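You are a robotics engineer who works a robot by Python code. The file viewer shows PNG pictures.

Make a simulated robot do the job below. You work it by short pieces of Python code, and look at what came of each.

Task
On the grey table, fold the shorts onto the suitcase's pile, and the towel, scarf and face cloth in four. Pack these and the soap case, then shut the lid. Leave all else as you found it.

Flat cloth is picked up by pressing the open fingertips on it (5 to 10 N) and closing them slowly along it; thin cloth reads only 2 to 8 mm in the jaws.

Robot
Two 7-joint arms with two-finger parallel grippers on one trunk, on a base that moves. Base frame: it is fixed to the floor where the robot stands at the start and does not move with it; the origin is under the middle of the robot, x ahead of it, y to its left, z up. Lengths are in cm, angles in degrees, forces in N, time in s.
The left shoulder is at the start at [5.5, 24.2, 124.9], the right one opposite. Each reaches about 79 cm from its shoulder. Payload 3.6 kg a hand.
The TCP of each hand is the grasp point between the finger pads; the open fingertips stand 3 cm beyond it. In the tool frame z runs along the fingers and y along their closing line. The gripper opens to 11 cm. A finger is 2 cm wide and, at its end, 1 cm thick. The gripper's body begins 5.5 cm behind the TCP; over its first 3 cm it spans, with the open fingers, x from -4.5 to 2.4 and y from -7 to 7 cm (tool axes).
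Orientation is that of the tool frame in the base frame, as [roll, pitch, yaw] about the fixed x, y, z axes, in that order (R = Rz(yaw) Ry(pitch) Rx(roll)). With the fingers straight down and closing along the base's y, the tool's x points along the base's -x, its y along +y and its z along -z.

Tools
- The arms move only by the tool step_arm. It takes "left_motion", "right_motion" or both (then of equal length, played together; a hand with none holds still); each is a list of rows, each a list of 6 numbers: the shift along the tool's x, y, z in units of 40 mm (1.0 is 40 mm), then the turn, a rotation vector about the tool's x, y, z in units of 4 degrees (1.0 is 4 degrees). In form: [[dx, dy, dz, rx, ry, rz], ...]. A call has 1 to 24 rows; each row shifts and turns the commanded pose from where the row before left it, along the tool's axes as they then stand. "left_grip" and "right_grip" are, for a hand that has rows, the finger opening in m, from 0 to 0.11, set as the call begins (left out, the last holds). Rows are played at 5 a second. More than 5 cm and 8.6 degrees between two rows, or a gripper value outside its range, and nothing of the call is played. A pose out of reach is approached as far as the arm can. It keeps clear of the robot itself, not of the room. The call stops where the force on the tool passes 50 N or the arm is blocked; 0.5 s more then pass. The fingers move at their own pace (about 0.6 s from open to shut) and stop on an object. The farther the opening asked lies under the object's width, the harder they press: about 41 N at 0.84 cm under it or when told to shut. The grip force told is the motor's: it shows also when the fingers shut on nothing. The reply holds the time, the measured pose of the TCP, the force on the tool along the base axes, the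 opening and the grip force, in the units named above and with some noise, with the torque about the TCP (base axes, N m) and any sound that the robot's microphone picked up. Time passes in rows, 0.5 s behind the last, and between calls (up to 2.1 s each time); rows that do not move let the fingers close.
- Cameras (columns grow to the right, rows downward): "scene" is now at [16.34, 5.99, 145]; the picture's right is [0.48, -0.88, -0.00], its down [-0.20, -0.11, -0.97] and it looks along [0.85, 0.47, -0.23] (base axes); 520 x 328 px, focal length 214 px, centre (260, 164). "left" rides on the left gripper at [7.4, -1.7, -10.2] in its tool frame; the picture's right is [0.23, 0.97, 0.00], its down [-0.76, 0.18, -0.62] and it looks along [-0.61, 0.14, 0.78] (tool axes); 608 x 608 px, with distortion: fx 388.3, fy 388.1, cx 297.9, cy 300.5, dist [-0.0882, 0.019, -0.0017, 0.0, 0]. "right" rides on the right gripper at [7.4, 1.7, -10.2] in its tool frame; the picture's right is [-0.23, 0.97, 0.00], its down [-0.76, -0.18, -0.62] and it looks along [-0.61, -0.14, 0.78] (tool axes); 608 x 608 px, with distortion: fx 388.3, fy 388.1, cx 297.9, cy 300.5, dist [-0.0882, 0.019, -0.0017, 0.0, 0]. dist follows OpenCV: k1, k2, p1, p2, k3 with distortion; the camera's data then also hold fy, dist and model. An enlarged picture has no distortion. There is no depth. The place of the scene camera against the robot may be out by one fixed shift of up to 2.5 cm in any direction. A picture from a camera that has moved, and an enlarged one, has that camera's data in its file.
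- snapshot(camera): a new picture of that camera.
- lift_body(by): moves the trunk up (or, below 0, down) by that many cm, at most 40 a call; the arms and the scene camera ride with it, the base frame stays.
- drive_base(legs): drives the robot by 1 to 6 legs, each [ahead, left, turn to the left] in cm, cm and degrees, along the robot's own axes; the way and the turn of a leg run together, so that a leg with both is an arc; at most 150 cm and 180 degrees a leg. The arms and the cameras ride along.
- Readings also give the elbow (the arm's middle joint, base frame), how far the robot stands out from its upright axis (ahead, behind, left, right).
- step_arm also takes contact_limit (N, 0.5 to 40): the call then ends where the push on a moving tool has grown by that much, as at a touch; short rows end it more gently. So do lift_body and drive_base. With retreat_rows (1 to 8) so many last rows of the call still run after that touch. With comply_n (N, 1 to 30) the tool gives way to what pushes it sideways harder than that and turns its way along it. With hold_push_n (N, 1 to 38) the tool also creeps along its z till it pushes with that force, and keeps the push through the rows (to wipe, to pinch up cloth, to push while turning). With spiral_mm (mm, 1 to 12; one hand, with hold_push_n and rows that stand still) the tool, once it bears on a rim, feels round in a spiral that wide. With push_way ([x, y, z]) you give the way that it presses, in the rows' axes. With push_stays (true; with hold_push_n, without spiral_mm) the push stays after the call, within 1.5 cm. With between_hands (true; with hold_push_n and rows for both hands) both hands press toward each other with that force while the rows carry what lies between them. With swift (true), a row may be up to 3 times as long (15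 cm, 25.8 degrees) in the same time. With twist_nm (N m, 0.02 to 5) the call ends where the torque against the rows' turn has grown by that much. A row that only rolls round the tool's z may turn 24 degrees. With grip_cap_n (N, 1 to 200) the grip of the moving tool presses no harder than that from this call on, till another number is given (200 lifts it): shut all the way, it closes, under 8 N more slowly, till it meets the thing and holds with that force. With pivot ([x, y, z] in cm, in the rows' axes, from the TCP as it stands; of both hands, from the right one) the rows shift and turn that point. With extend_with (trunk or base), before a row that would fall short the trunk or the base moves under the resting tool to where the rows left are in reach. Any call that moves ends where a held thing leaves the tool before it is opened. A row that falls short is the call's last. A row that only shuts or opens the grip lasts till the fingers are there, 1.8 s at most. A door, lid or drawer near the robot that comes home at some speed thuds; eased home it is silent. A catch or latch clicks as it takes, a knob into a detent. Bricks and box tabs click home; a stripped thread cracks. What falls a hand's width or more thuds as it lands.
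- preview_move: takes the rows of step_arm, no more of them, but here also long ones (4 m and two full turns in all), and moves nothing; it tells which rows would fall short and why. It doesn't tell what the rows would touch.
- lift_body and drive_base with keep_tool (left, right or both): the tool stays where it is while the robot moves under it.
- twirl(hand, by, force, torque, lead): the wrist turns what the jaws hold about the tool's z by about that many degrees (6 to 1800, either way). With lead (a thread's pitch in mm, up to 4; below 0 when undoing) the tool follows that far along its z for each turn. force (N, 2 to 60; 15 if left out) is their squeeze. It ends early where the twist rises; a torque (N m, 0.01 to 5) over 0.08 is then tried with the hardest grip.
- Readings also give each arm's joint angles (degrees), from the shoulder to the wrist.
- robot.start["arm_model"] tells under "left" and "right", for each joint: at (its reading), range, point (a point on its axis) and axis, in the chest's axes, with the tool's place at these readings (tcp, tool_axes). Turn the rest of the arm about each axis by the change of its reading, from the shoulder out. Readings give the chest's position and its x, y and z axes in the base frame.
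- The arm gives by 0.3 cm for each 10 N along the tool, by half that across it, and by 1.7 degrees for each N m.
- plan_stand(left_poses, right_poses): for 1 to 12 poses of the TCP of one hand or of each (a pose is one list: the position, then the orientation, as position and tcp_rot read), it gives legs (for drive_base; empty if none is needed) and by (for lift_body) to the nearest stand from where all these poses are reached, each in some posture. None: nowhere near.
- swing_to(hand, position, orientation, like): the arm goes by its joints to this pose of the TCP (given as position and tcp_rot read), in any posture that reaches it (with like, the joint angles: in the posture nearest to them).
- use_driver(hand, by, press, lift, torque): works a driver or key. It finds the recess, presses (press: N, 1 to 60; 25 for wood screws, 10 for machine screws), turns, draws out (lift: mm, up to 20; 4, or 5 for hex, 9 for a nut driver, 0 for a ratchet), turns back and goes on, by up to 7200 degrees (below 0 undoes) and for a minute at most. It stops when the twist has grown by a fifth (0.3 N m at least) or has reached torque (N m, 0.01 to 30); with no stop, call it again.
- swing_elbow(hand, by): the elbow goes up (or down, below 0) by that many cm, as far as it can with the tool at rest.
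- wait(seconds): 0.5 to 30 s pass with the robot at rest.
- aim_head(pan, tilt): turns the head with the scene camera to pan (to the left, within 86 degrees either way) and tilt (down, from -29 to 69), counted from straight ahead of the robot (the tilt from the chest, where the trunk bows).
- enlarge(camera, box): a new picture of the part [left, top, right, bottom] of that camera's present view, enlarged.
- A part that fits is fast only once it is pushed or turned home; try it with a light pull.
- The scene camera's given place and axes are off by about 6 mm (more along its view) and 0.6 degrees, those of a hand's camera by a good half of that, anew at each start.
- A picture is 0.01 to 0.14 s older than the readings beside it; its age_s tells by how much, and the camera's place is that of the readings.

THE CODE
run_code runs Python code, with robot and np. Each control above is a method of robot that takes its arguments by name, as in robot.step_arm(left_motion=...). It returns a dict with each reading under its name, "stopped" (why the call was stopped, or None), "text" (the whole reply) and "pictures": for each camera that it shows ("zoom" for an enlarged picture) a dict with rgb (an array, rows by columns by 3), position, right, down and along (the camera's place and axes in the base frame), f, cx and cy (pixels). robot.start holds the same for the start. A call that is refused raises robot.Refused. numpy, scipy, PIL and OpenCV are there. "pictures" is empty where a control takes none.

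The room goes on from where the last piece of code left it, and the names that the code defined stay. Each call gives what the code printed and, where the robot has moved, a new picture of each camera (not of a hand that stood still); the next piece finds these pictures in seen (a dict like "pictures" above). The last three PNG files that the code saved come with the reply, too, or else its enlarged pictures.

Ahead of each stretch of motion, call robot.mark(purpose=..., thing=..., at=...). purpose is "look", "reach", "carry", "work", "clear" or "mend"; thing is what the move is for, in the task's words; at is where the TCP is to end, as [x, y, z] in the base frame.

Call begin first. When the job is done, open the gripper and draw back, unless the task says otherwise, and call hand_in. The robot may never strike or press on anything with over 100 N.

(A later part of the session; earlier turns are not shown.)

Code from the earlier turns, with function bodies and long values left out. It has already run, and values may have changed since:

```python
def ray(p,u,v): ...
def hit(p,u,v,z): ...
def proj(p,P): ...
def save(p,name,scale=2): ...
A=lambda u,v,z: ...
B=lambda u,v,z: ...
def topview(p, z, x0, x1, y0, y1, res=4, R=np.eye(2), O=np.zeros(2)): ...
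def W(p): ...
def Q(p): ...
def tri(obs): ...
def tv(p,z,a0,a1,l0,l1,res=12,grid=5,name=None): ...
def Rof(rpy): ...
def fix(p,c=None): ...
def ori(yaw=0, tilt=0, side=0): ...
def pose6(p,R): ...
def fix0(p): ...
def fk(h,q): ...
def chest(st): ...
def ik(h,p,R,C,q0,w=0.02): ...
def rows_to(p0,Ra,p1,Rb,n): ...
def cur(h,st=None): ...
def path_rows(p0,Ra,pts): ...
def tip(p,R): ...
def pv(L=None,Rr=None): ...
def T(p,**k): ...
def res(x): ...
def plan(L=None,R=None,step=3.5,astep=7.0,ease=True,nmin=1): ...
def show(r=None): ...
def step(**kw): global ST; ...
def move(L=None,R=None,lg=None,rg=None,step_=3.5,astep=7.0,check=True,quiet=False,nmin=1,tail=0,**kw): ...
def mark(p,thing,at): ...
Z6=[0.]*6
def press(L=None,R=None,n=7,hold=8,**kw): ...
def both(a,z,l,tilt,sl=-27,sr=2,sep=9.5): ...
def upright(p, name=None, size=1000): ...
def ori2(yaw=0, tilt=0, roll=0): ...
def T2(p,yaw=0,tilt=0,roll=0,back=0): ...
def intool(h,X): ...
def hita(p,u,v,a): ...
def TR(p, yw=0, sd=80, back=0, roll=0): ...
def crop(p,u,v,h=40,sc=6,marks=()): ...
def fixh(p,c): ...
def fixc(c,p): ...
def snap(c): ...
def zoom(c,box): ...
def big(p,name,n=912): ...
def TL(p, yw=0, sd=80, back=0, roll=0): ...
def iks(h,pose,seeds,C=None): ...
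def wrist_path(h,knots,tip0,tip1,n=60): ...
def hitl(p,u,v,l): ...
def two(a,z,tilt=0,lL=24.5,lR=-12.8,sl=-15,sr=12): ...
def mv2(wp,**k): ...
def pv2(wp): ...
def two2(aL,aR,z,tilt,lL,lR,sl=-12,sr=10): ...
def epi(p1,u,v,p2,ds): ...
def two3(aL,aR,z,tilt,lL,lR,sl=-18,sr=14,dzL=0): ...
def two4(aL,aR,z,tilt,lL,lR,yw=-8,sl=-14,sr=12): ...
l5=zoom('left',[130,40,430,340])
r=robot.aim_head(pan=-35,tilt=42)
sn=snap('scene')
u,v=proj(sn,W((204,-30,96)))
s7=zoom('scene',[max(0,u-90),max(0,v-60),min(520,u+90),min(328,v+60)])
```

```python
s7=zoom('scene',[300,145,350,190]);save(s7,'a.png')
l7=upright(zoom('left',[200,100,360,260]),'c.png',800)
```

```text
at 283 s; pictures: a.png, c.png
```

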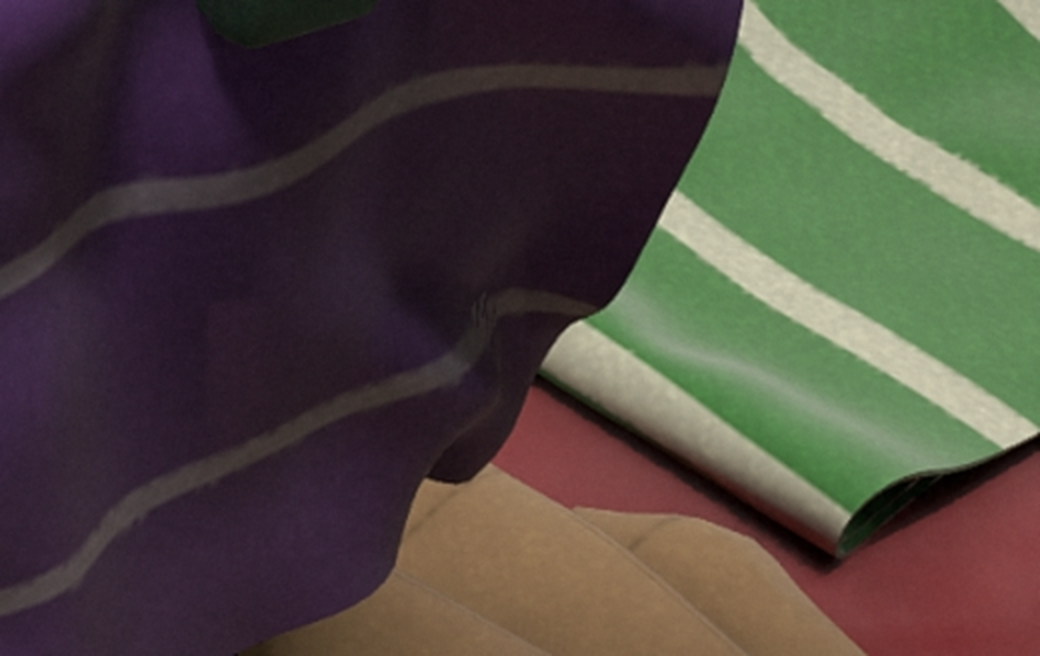

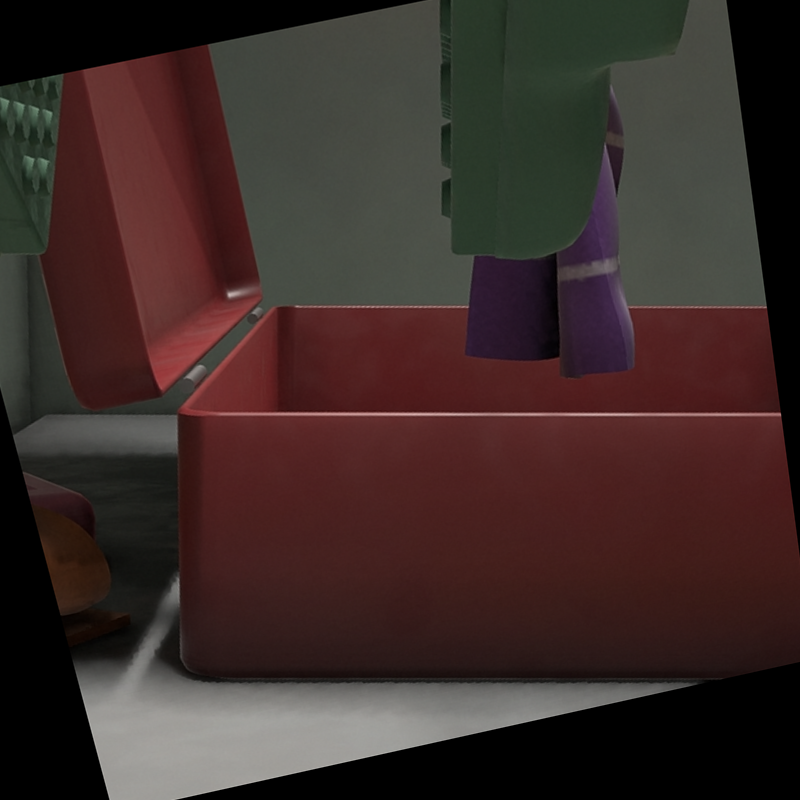

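```python
yw=-270
wp=[T((203,-50,102),yaw=-190,tilt=6,side=-5),T((202,-64,97.5),yaw=-262,tilt=14,side=-10),T((201.7,-64.5,92.3),yaw=yw,tilt=18,side=-10)]
wq=[T((199,-64.5,89.7),yaw=yw,tilt=18,side=-8),T((195,-64.5,86.7),yaw=yw,tilt=15,side=-6),T((191.5,-64.5,83.5),yaw=yw,tilt=11,side=-5)]
t=pv(None,wp+wq);print(t)
mark('carry','scarf',wq[-1][0])
if 'every row' in t:
    move(R=wp,step_=3)
    s7=zoom('scene',[300,90,500,260]);save(s7,'a.png')
```

```text
every row is in reach
left tip [211.03  29.09  98.  ] z [-0.01 -0.88 -0.47] y [ 1. -0. -0.] w 2.96 gf 0.0 F [ 0.06 -0.28 -0.1 ] q [57.5, 67.6, -32.0, 96.3, 163.3, -98.4, -37.9]
right tip [201.65 -64.49  92.18] z [ 0.31 -0.17 -0.94] y [-0.95 -0.05 -0.31] w 0.24 gf 40.5 F [ 0.02  0.94 -0.2 ] q [146.2, 107.5, -112.8, 95.3, -140.9, 108.0, 41.7]
["right joints allow a turn about the tool's z of: [140.0, -220.0]"]
at 289 s; pictures: scene, right, a.png
```

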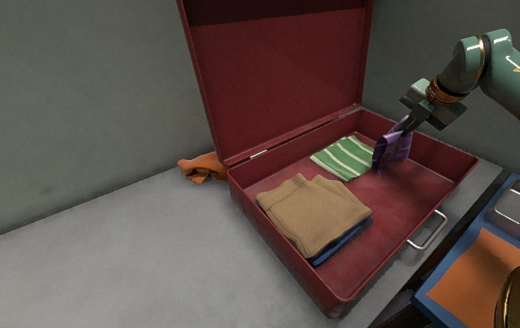

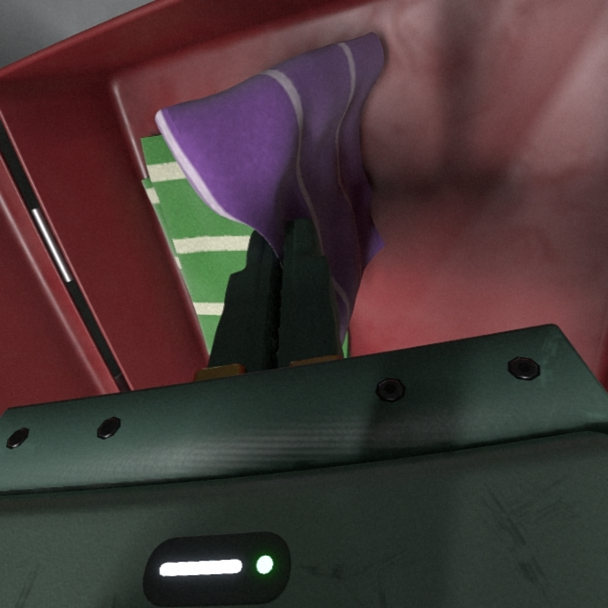

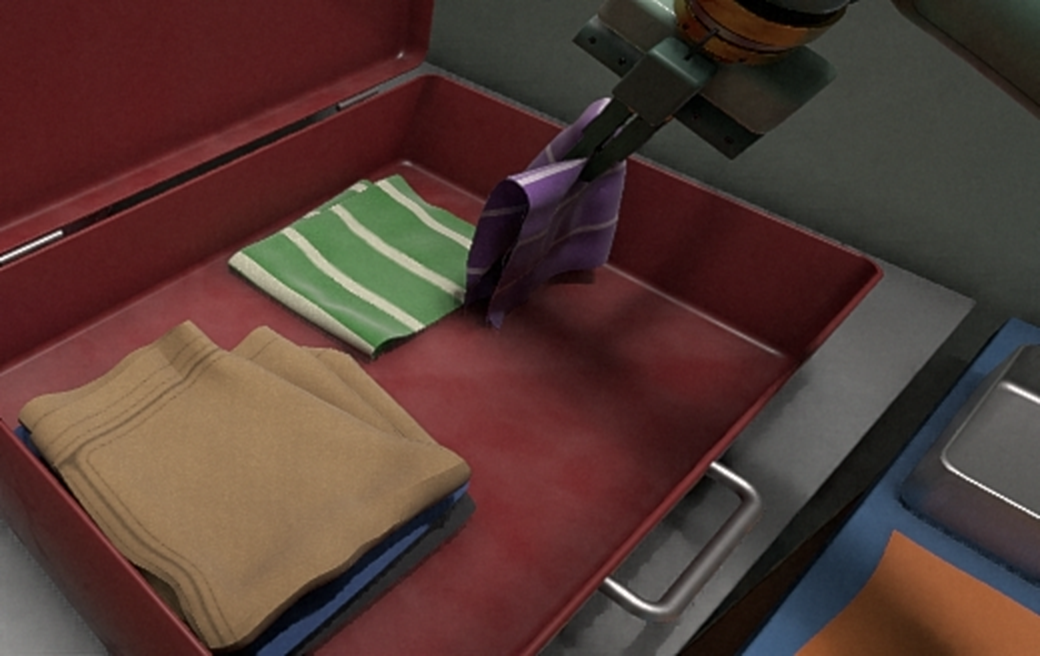

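```python
wq=[T((200,-64.5,90.3),yaw=yw,tilt=18,side=-8),T((195.5,-64.5,87.2),yaw=yw,tilt=15,side=-6),T((191.3,-64.5,83.4),yaw=yw,tilt=11,side=-5)]
move(R=wq,step_=1.4)
s7=zoom('scene',[340,120,500,240]);save(s7,'a.png')
```

```text
left tip [211.03  29.09  97.99] z [-0.01 -0.88 -0.47] y [ 1. -0. -0.] w 2.96 gf 0.1 F [ 0.03 -0.14  0.2 ] q [57.5, 67.6, -32.0, 96.3, 163.3, -98.4, -37.9]
right tip [191.24 -64.49  83.45] z [ 0.19 -0.08 -0.98] y [-0.98 -0.01 -0.19] w 0.24 gf 40.9 F [0.02 0.94 0.1 ] q [137.7, 122.2, -111.6, 99.4, -140.9, 107.2, 34.7]
["right joints allow a turn about the tool's z of: [150.0, -220.0]"]
at 292 s; pictures: scene, right, a.png
```

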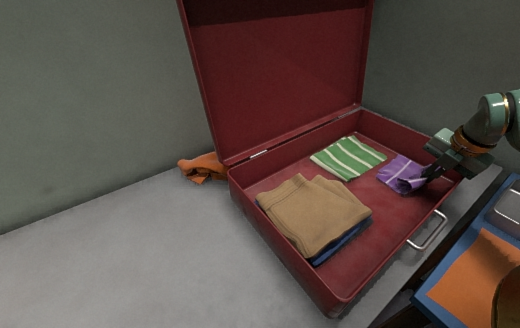

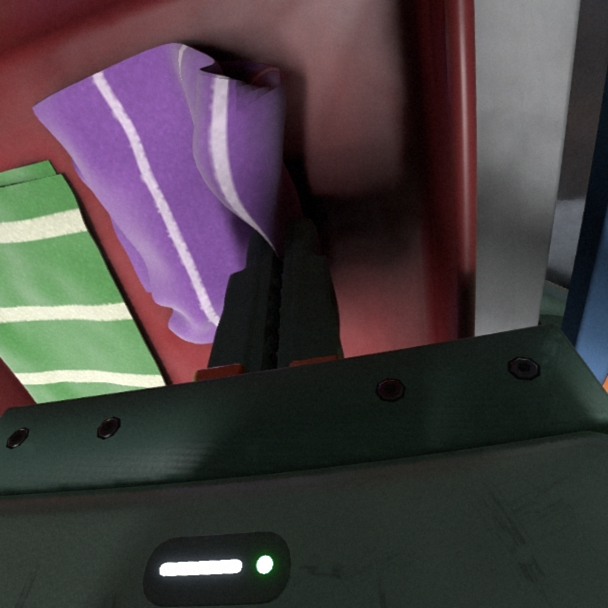

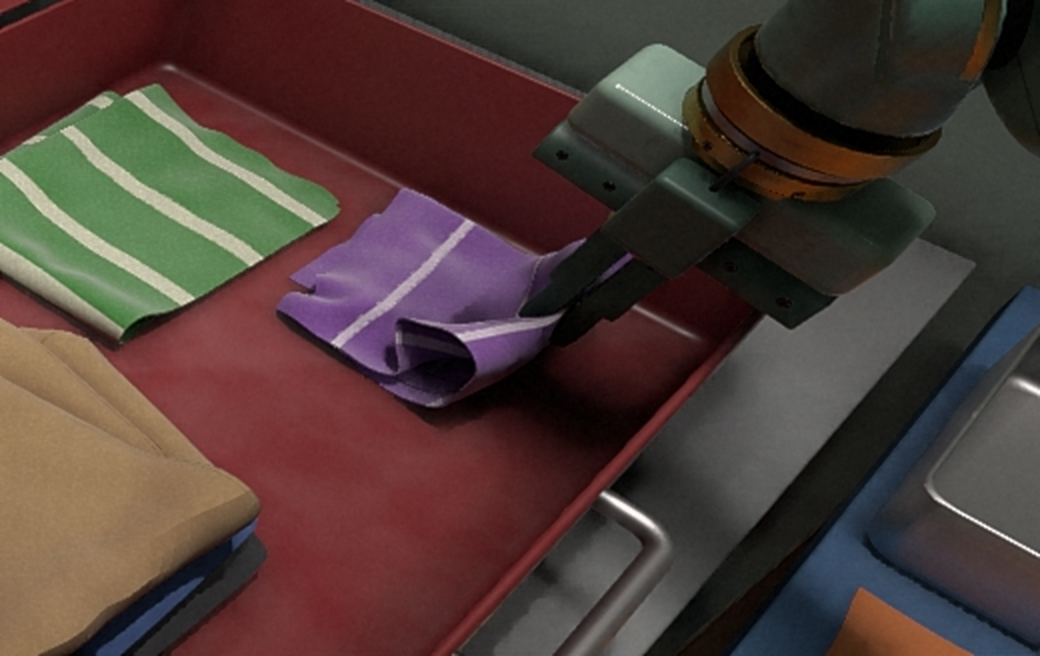

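```python
show()
p=snap('right'); save(p,'r0.png')
p=snap('scene'); save(p,'s0.png')
import inspect
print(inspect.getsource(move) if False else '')
```

```text
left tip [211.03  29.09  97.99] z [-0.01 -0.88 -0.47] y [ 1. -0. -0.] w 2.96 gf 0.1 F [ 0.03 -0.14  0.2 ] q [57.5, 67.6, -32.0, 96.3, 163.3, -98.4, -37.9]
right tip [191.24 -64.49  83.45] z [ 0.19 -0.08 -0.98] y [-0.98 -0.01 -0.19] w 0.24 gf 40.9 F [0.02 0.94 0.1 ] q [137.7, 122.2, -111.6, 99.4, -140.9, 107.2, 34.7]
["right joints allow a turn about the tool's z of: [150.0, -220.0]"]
at 292 s; pictures: r0.png, s0.png
```

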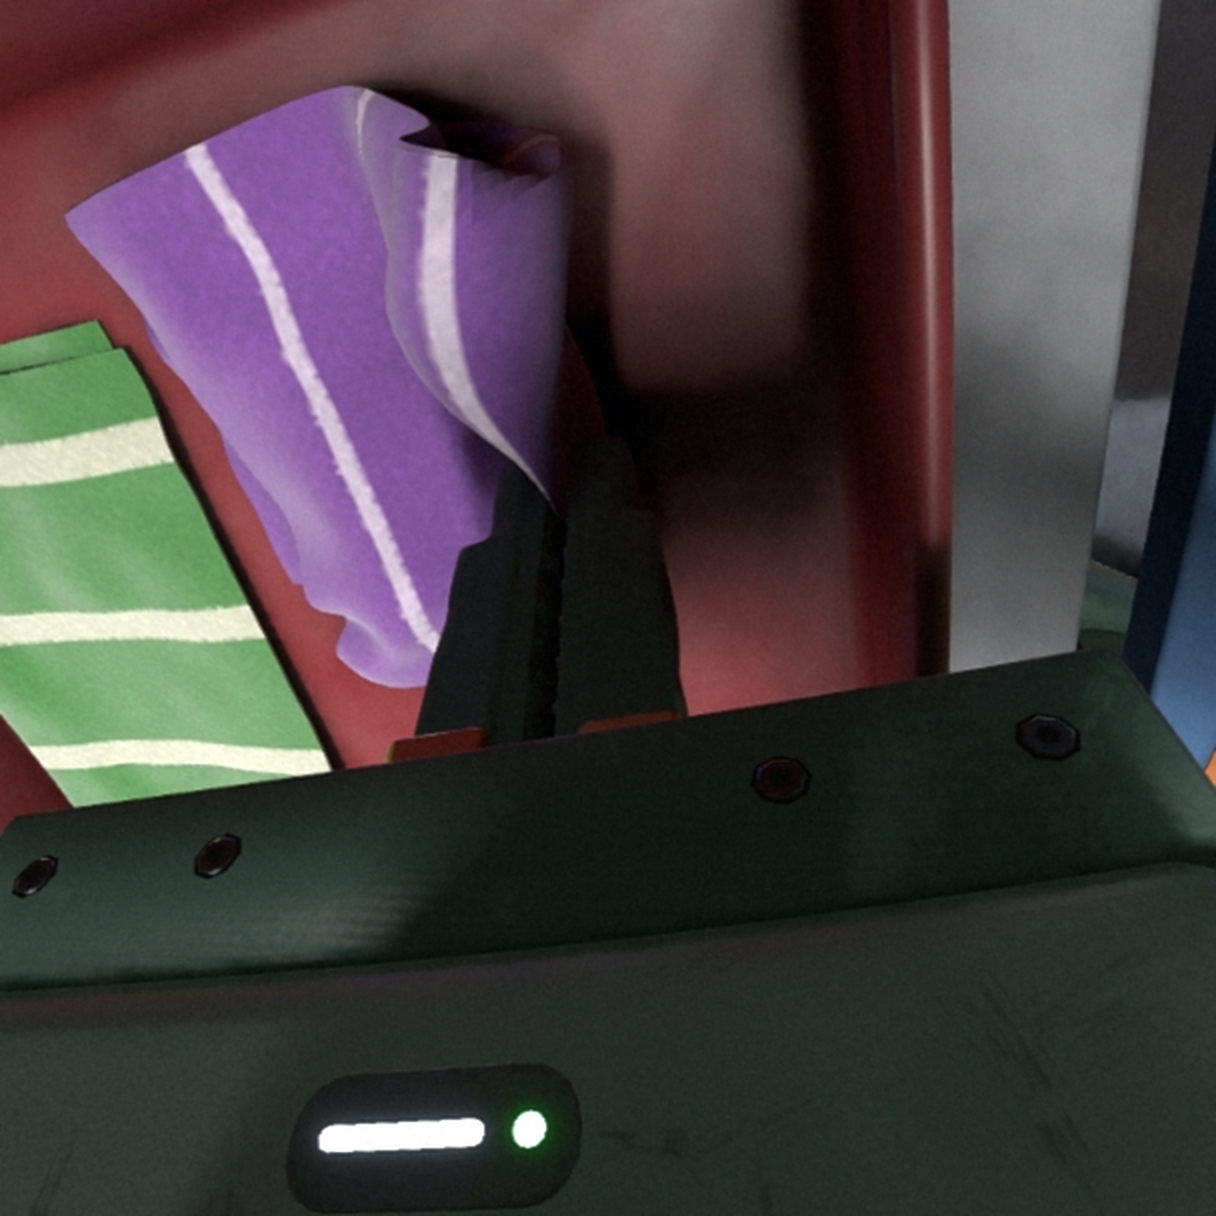

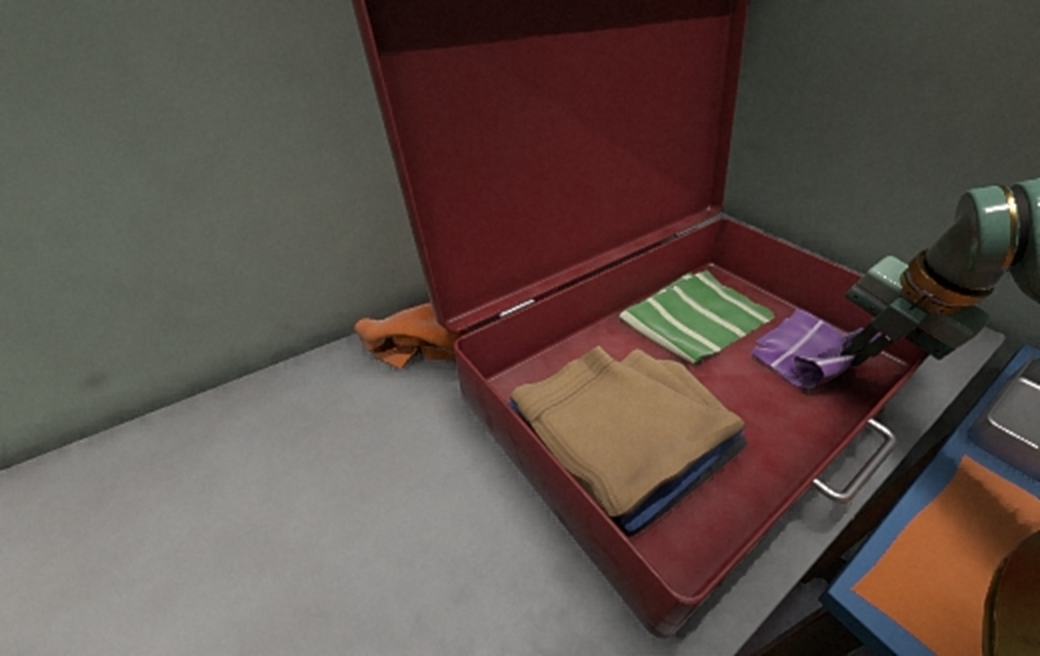

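```python
p=zoom('scene',[355,135,455,215]); save(p,'z0.png')
print(p['rgb'].shape)
```

```text
(328, 520, 3)
at 292 s; pictures: z0.png
```

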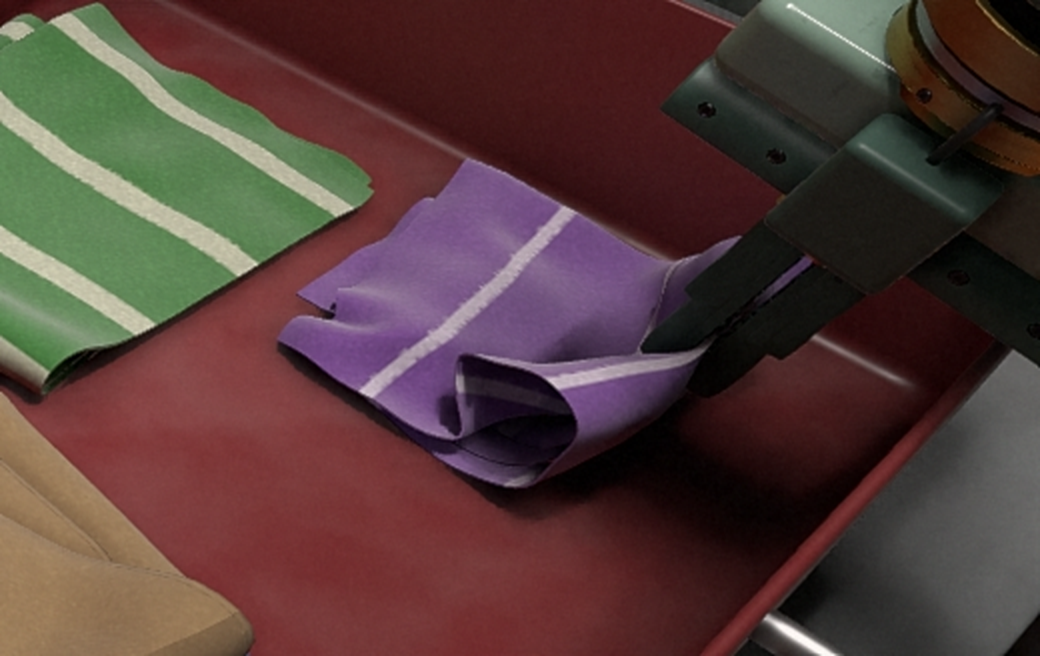

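```python
mark('carry','scarf',(190.2,-64.5,83.0))
r=move(R=[T((190.2,-64.5,82.9),yaw=-270,tilt=6,side=-5)],step_=0.6,contact_limit=8)
mark('clear','scarf',(190,-62,100))
r=move(R=[T((190.1,-64.5,83.0),yaw=-270,tilt=4,side=-5),T((189.5,-64.5,83.6),yaw=-270,tilt=0,side=-5),T((188.8,-64.5,85.5),yaw=-270,tilt=-2,side=-5),T((188.5,-64.5,90),yaw=-270,tilt=0,side=-5)],rg=2.0,step_=0.8,contact_limit=8)
p=zoom('scene',[355,135,455,215]); save(p,'z0.png')
p=snap('right'); save(p,'r0.png')
```

```text
left tip [211.04  29.1   97.99] z [-0.01 -0.88 -0.47] y [ 1. -0. -0.] w 2.96 gf 0.0 F [ 0.06 -0.28  0.2 ] q [57.5, 67.6, -32.0, 96.3, 163.3, -98.4, -37.9]
right tip [190.23 -64.52  82.98] z [ 0.1  -0.09 -0.99] y [-0.99 -0.02 -0.1 ] w 0.24 gf 41.5 F [0.36 0.72 0.2 ] q [134.1, 119.7, -111.6, 98.3, -141.8, 109.6, 34.3]
["right joints allow a turn about the tool's z of: [150.0, -220.0]"]
left tip [211.04  29.09  97.99] z [-0.01 -0.88 -0.47] y [ 1. -0. -0.] w 2.96 gf 0.0 F [ 0.06 -0.28  0.  ] q [57.3, 67.5, -32.1, 96.2, 163.2, -98.4, -38.0]
right tip [188.52 -64.46  89.96] z [ 0.   -0.09 -1.  ] y [-1.    0.01 -0.01] w 2.04 gf 0.0 F [ 0.25  0.92 -0.2 ] q [119.0, 115.6, -93.4, 98.7, -142.9, 123.7, 29.4]
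["right joints allow a turn about the tool's z of: [150.0, -210.0]"]
at 297 s; pictures: scene, right, z0.png, r0.png
```

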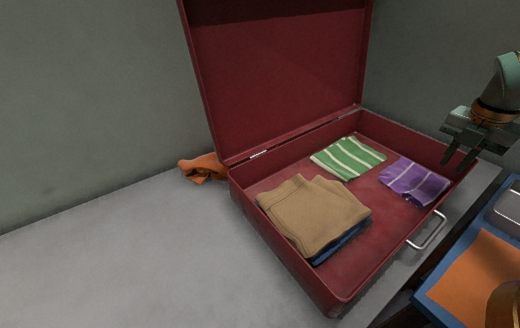

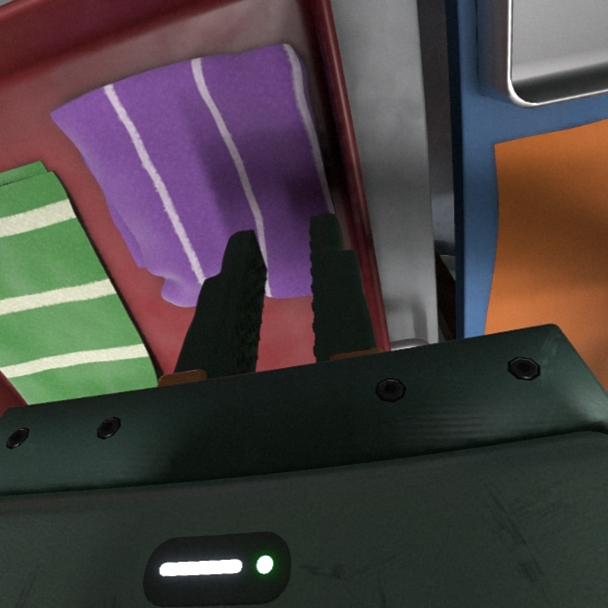

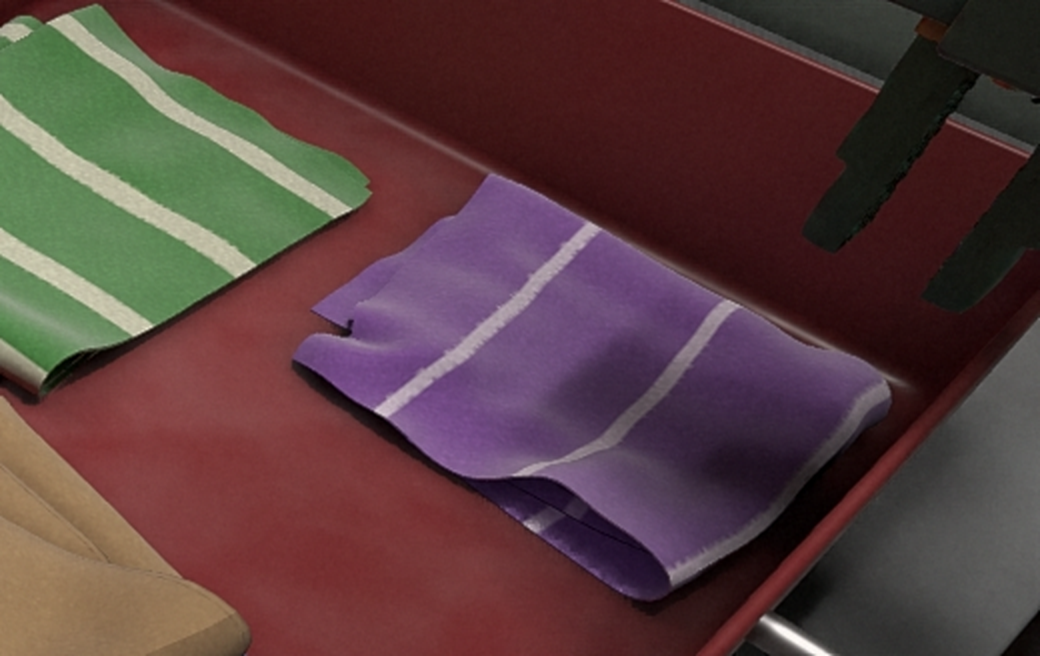

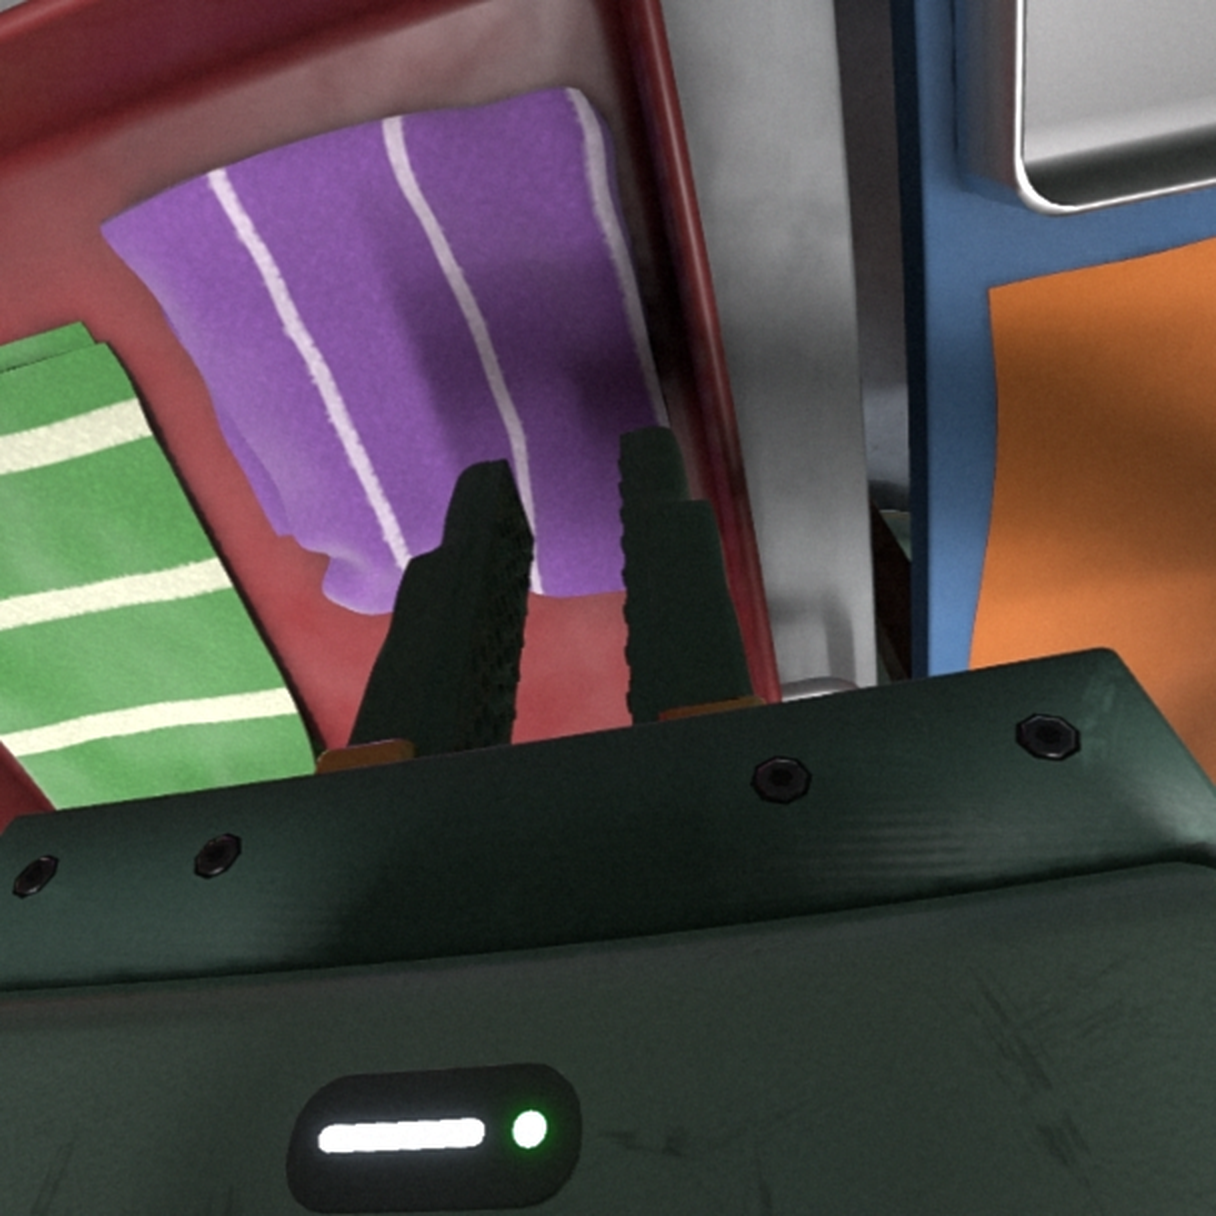

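```python
p1=zoom('scene',[370,160,410,200]); big(p1,'z0.png',900)
p2=zoom('right',[110,220,230,340]); big(p2,'z1.png',900)
p=snap('right'); tv(p,81.2,183,207,-76,-52,res=36,grid=2,name='t0.png')
```

```text
at 297 s; pictures: z0.png, z1.png, t0.png
```

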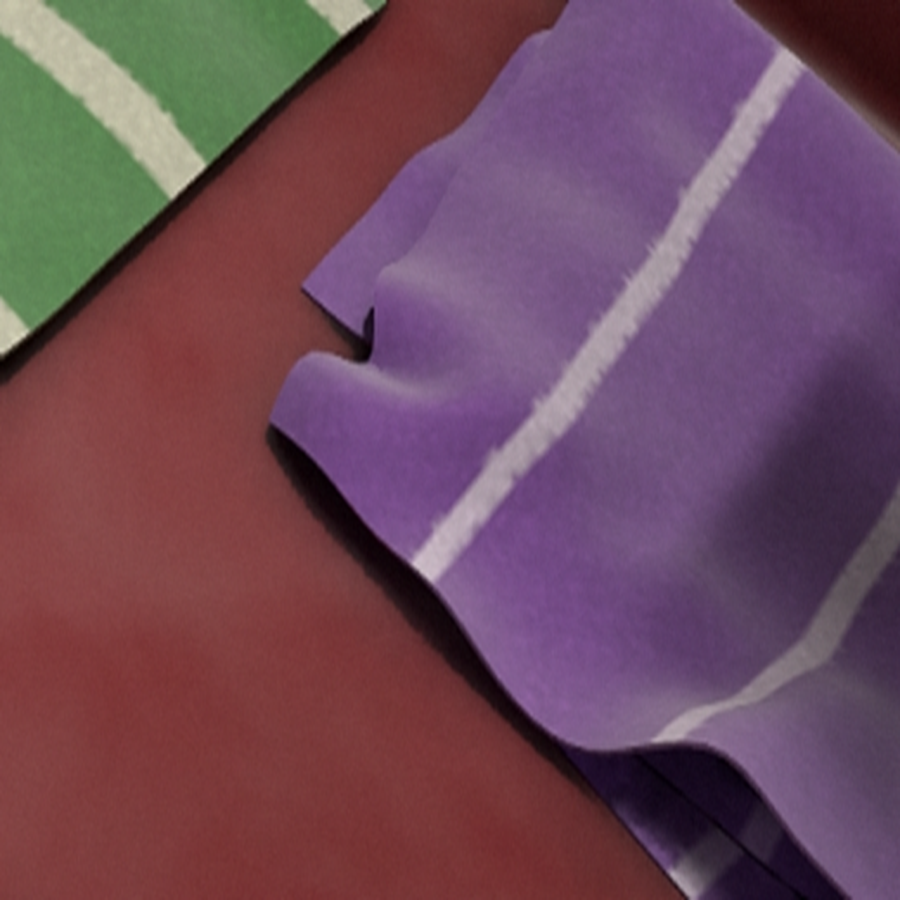

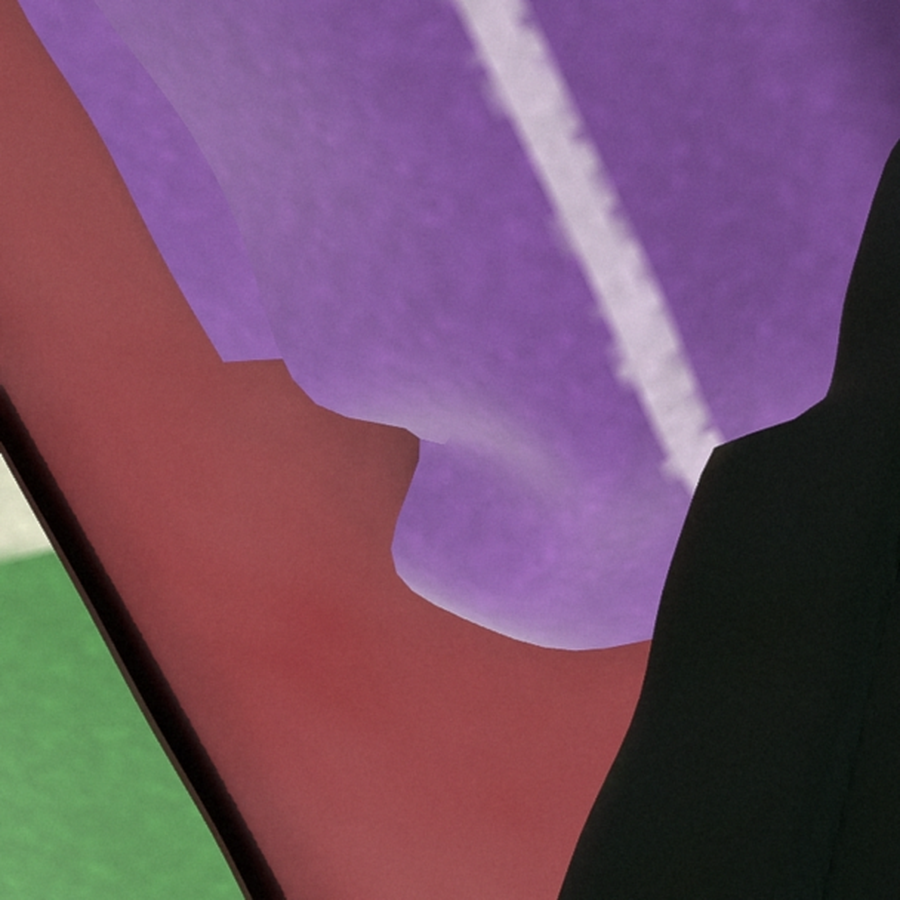

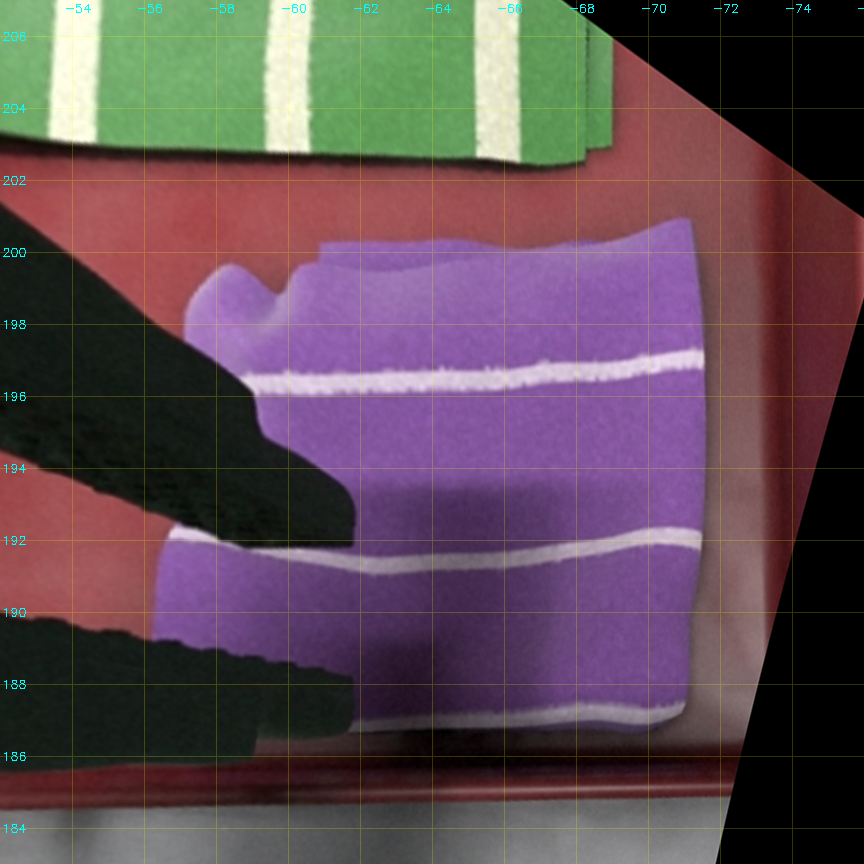

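```python
pl=snap('left'); upright(pl,'l0.png',1000)
ps=zoom('scene',[165,135,245,195]); save(ps,'z0.png')
print(proj(pl,np.array([228,-20,82])))
```

```text
[198.36 177.3 ]
at 297 s; pictures: l0.png, z0.png
```

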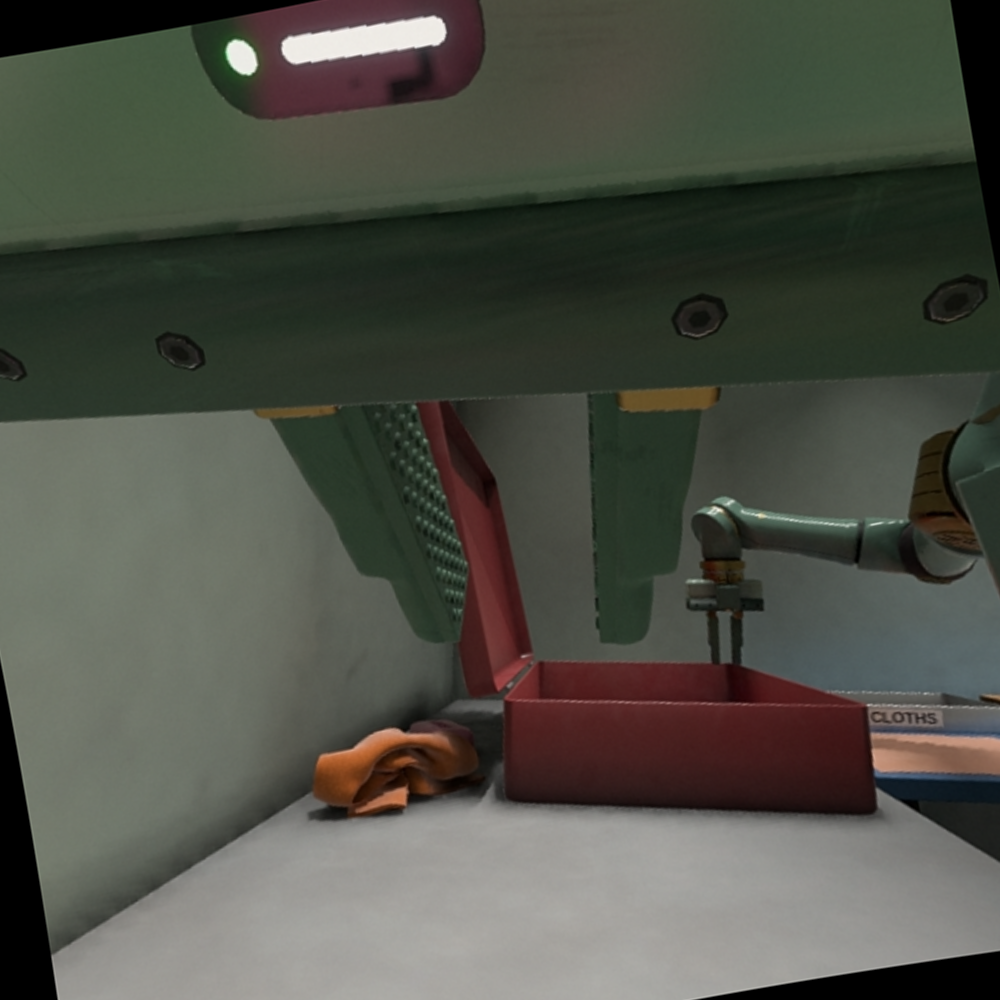

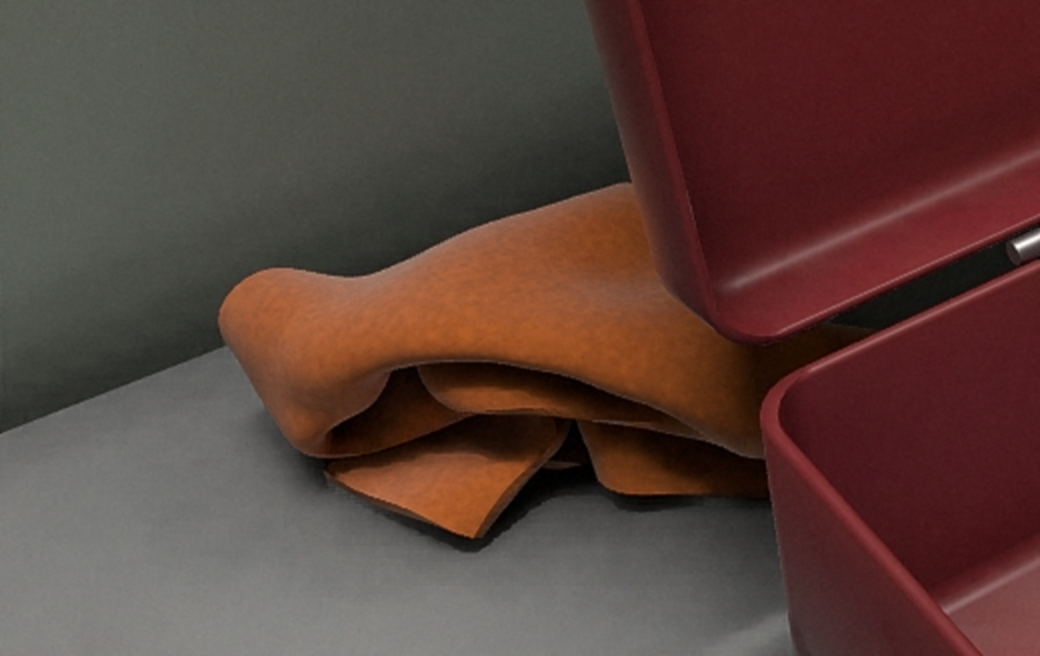

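```python
c=proj(pl,np.array([229,-18,82]))
pz=zoom('left',[int(c[0]-60),int(c[1]-60),int(c[0]+60),int(c[1]+60)])
from PIL import Image
im=Image.fromarray(pz['rgb']).resize((1216,1216),Image.LANCZOS).rotate(180); im.save('l1.png')
print(pz['rgb'].shape)
```

```text
(608, 608, 3)
at 297 s; pictures: l1.png
```

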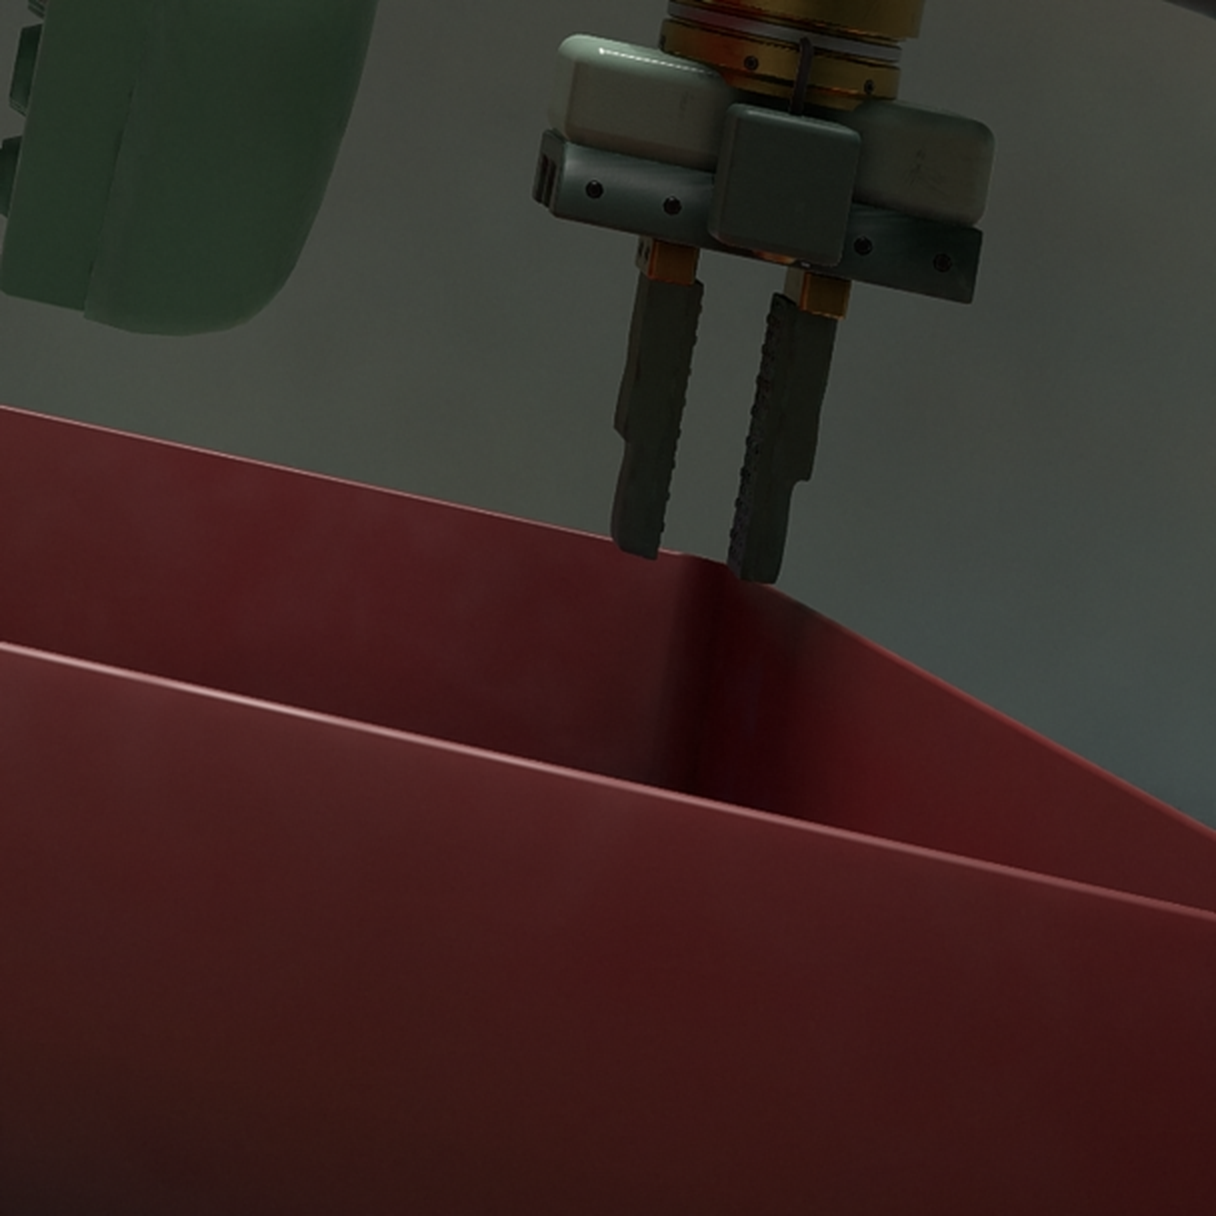

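```python
c=proj(pl,W(np.array([229,-18,82.]))); print(c)
pz=zoom('left',[int(c[0]-60),int(c[1]-60),int(c[0]+60),int(c[1]+60)])
im=Image.fromarray(pz['rgb']).resize((1216,1216),Image.LANCZOS).rotate(180); im.save('l1.png')
print(hit(ps,474/2,538/2,80.2), hit(ps,326/2,470/2,80.4))
```

```text
[397.87 152.18]
[198.12 112.34  80.2 ] [200.5  116.59  80.4 ]
at 297 s; pictures: l1.png
```

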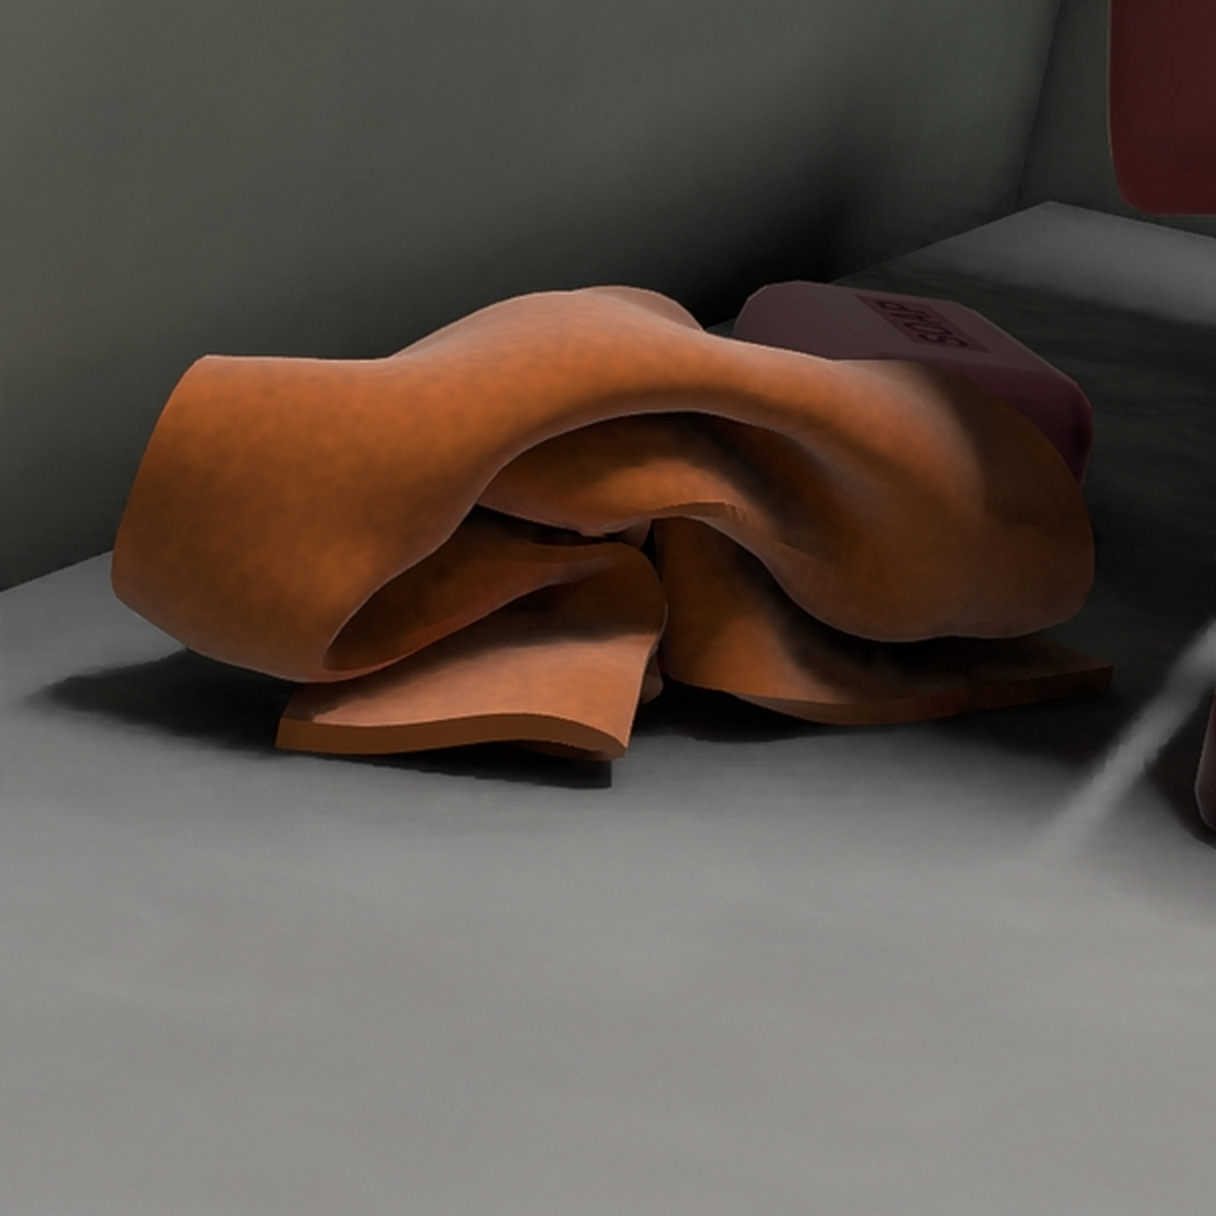

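```python
def rr(u,v): return ((1215-u)/2,(1215-v)/2)
for nm,(a,b) in dict(A=((474,538),(626,750)),B=((326,470),(279,730)),C=((570,425),(665,610))).items():
    t=tri([(ps,a[0]/2,a[1]/2),(pz,*rr(*b))]); print(nm,t, Q(t[0]) if isinstance(t,tuple) else Q(t))
print(Q(hit(pz,*rr(1112,680),80.2)))
for u,v in [(790,283),(965,305),(1085,395),(735,320)]:
    print(Q(hit(pz,*rr(u,v),83.3)))
a=np.array(ps['rgb']); im=Image.fromarray(a).crop((150,195,310,290)).resize((1280,760),Image.BICUBIC); im=Image.fromarray(np.clip(255*(np.array(im)/255.)**0.7,0,255).astype('uint8')); im.save('z0.png')
im=Image.fromarray(pz['rgb']).rotate(180).crop((120,250,360,410)).resize((1200,800),Image.BICUBIC); im=Image.fromarray(np.clip(255*(np.array(im)/255.)**0.7,0,255).astype('uint8')); im.save('z1.png')
```

```text
A (array([198.25, 112.42,  80.26]), [0.14, 0.14]) [227.36 -15.68  80.26]
B (array([201.01, 116.84,  79.99]), [0.08, 0.08]) [232.11 -13.52  79.99]
C (array([200.9 , 110.14,  81.58]), [0.09, 0.09]) [228.31 -19.04  81.58]
[222.29 -27.39  80.2 ]
[234.18 -42.04  83.3 ]
[230.65 -44.5   83.3 ]
[225.86 -36.9   83.3 ]
[233.46 -36.11  83.3 ]
at 297 s; pictures: z0.png, z1.png
```

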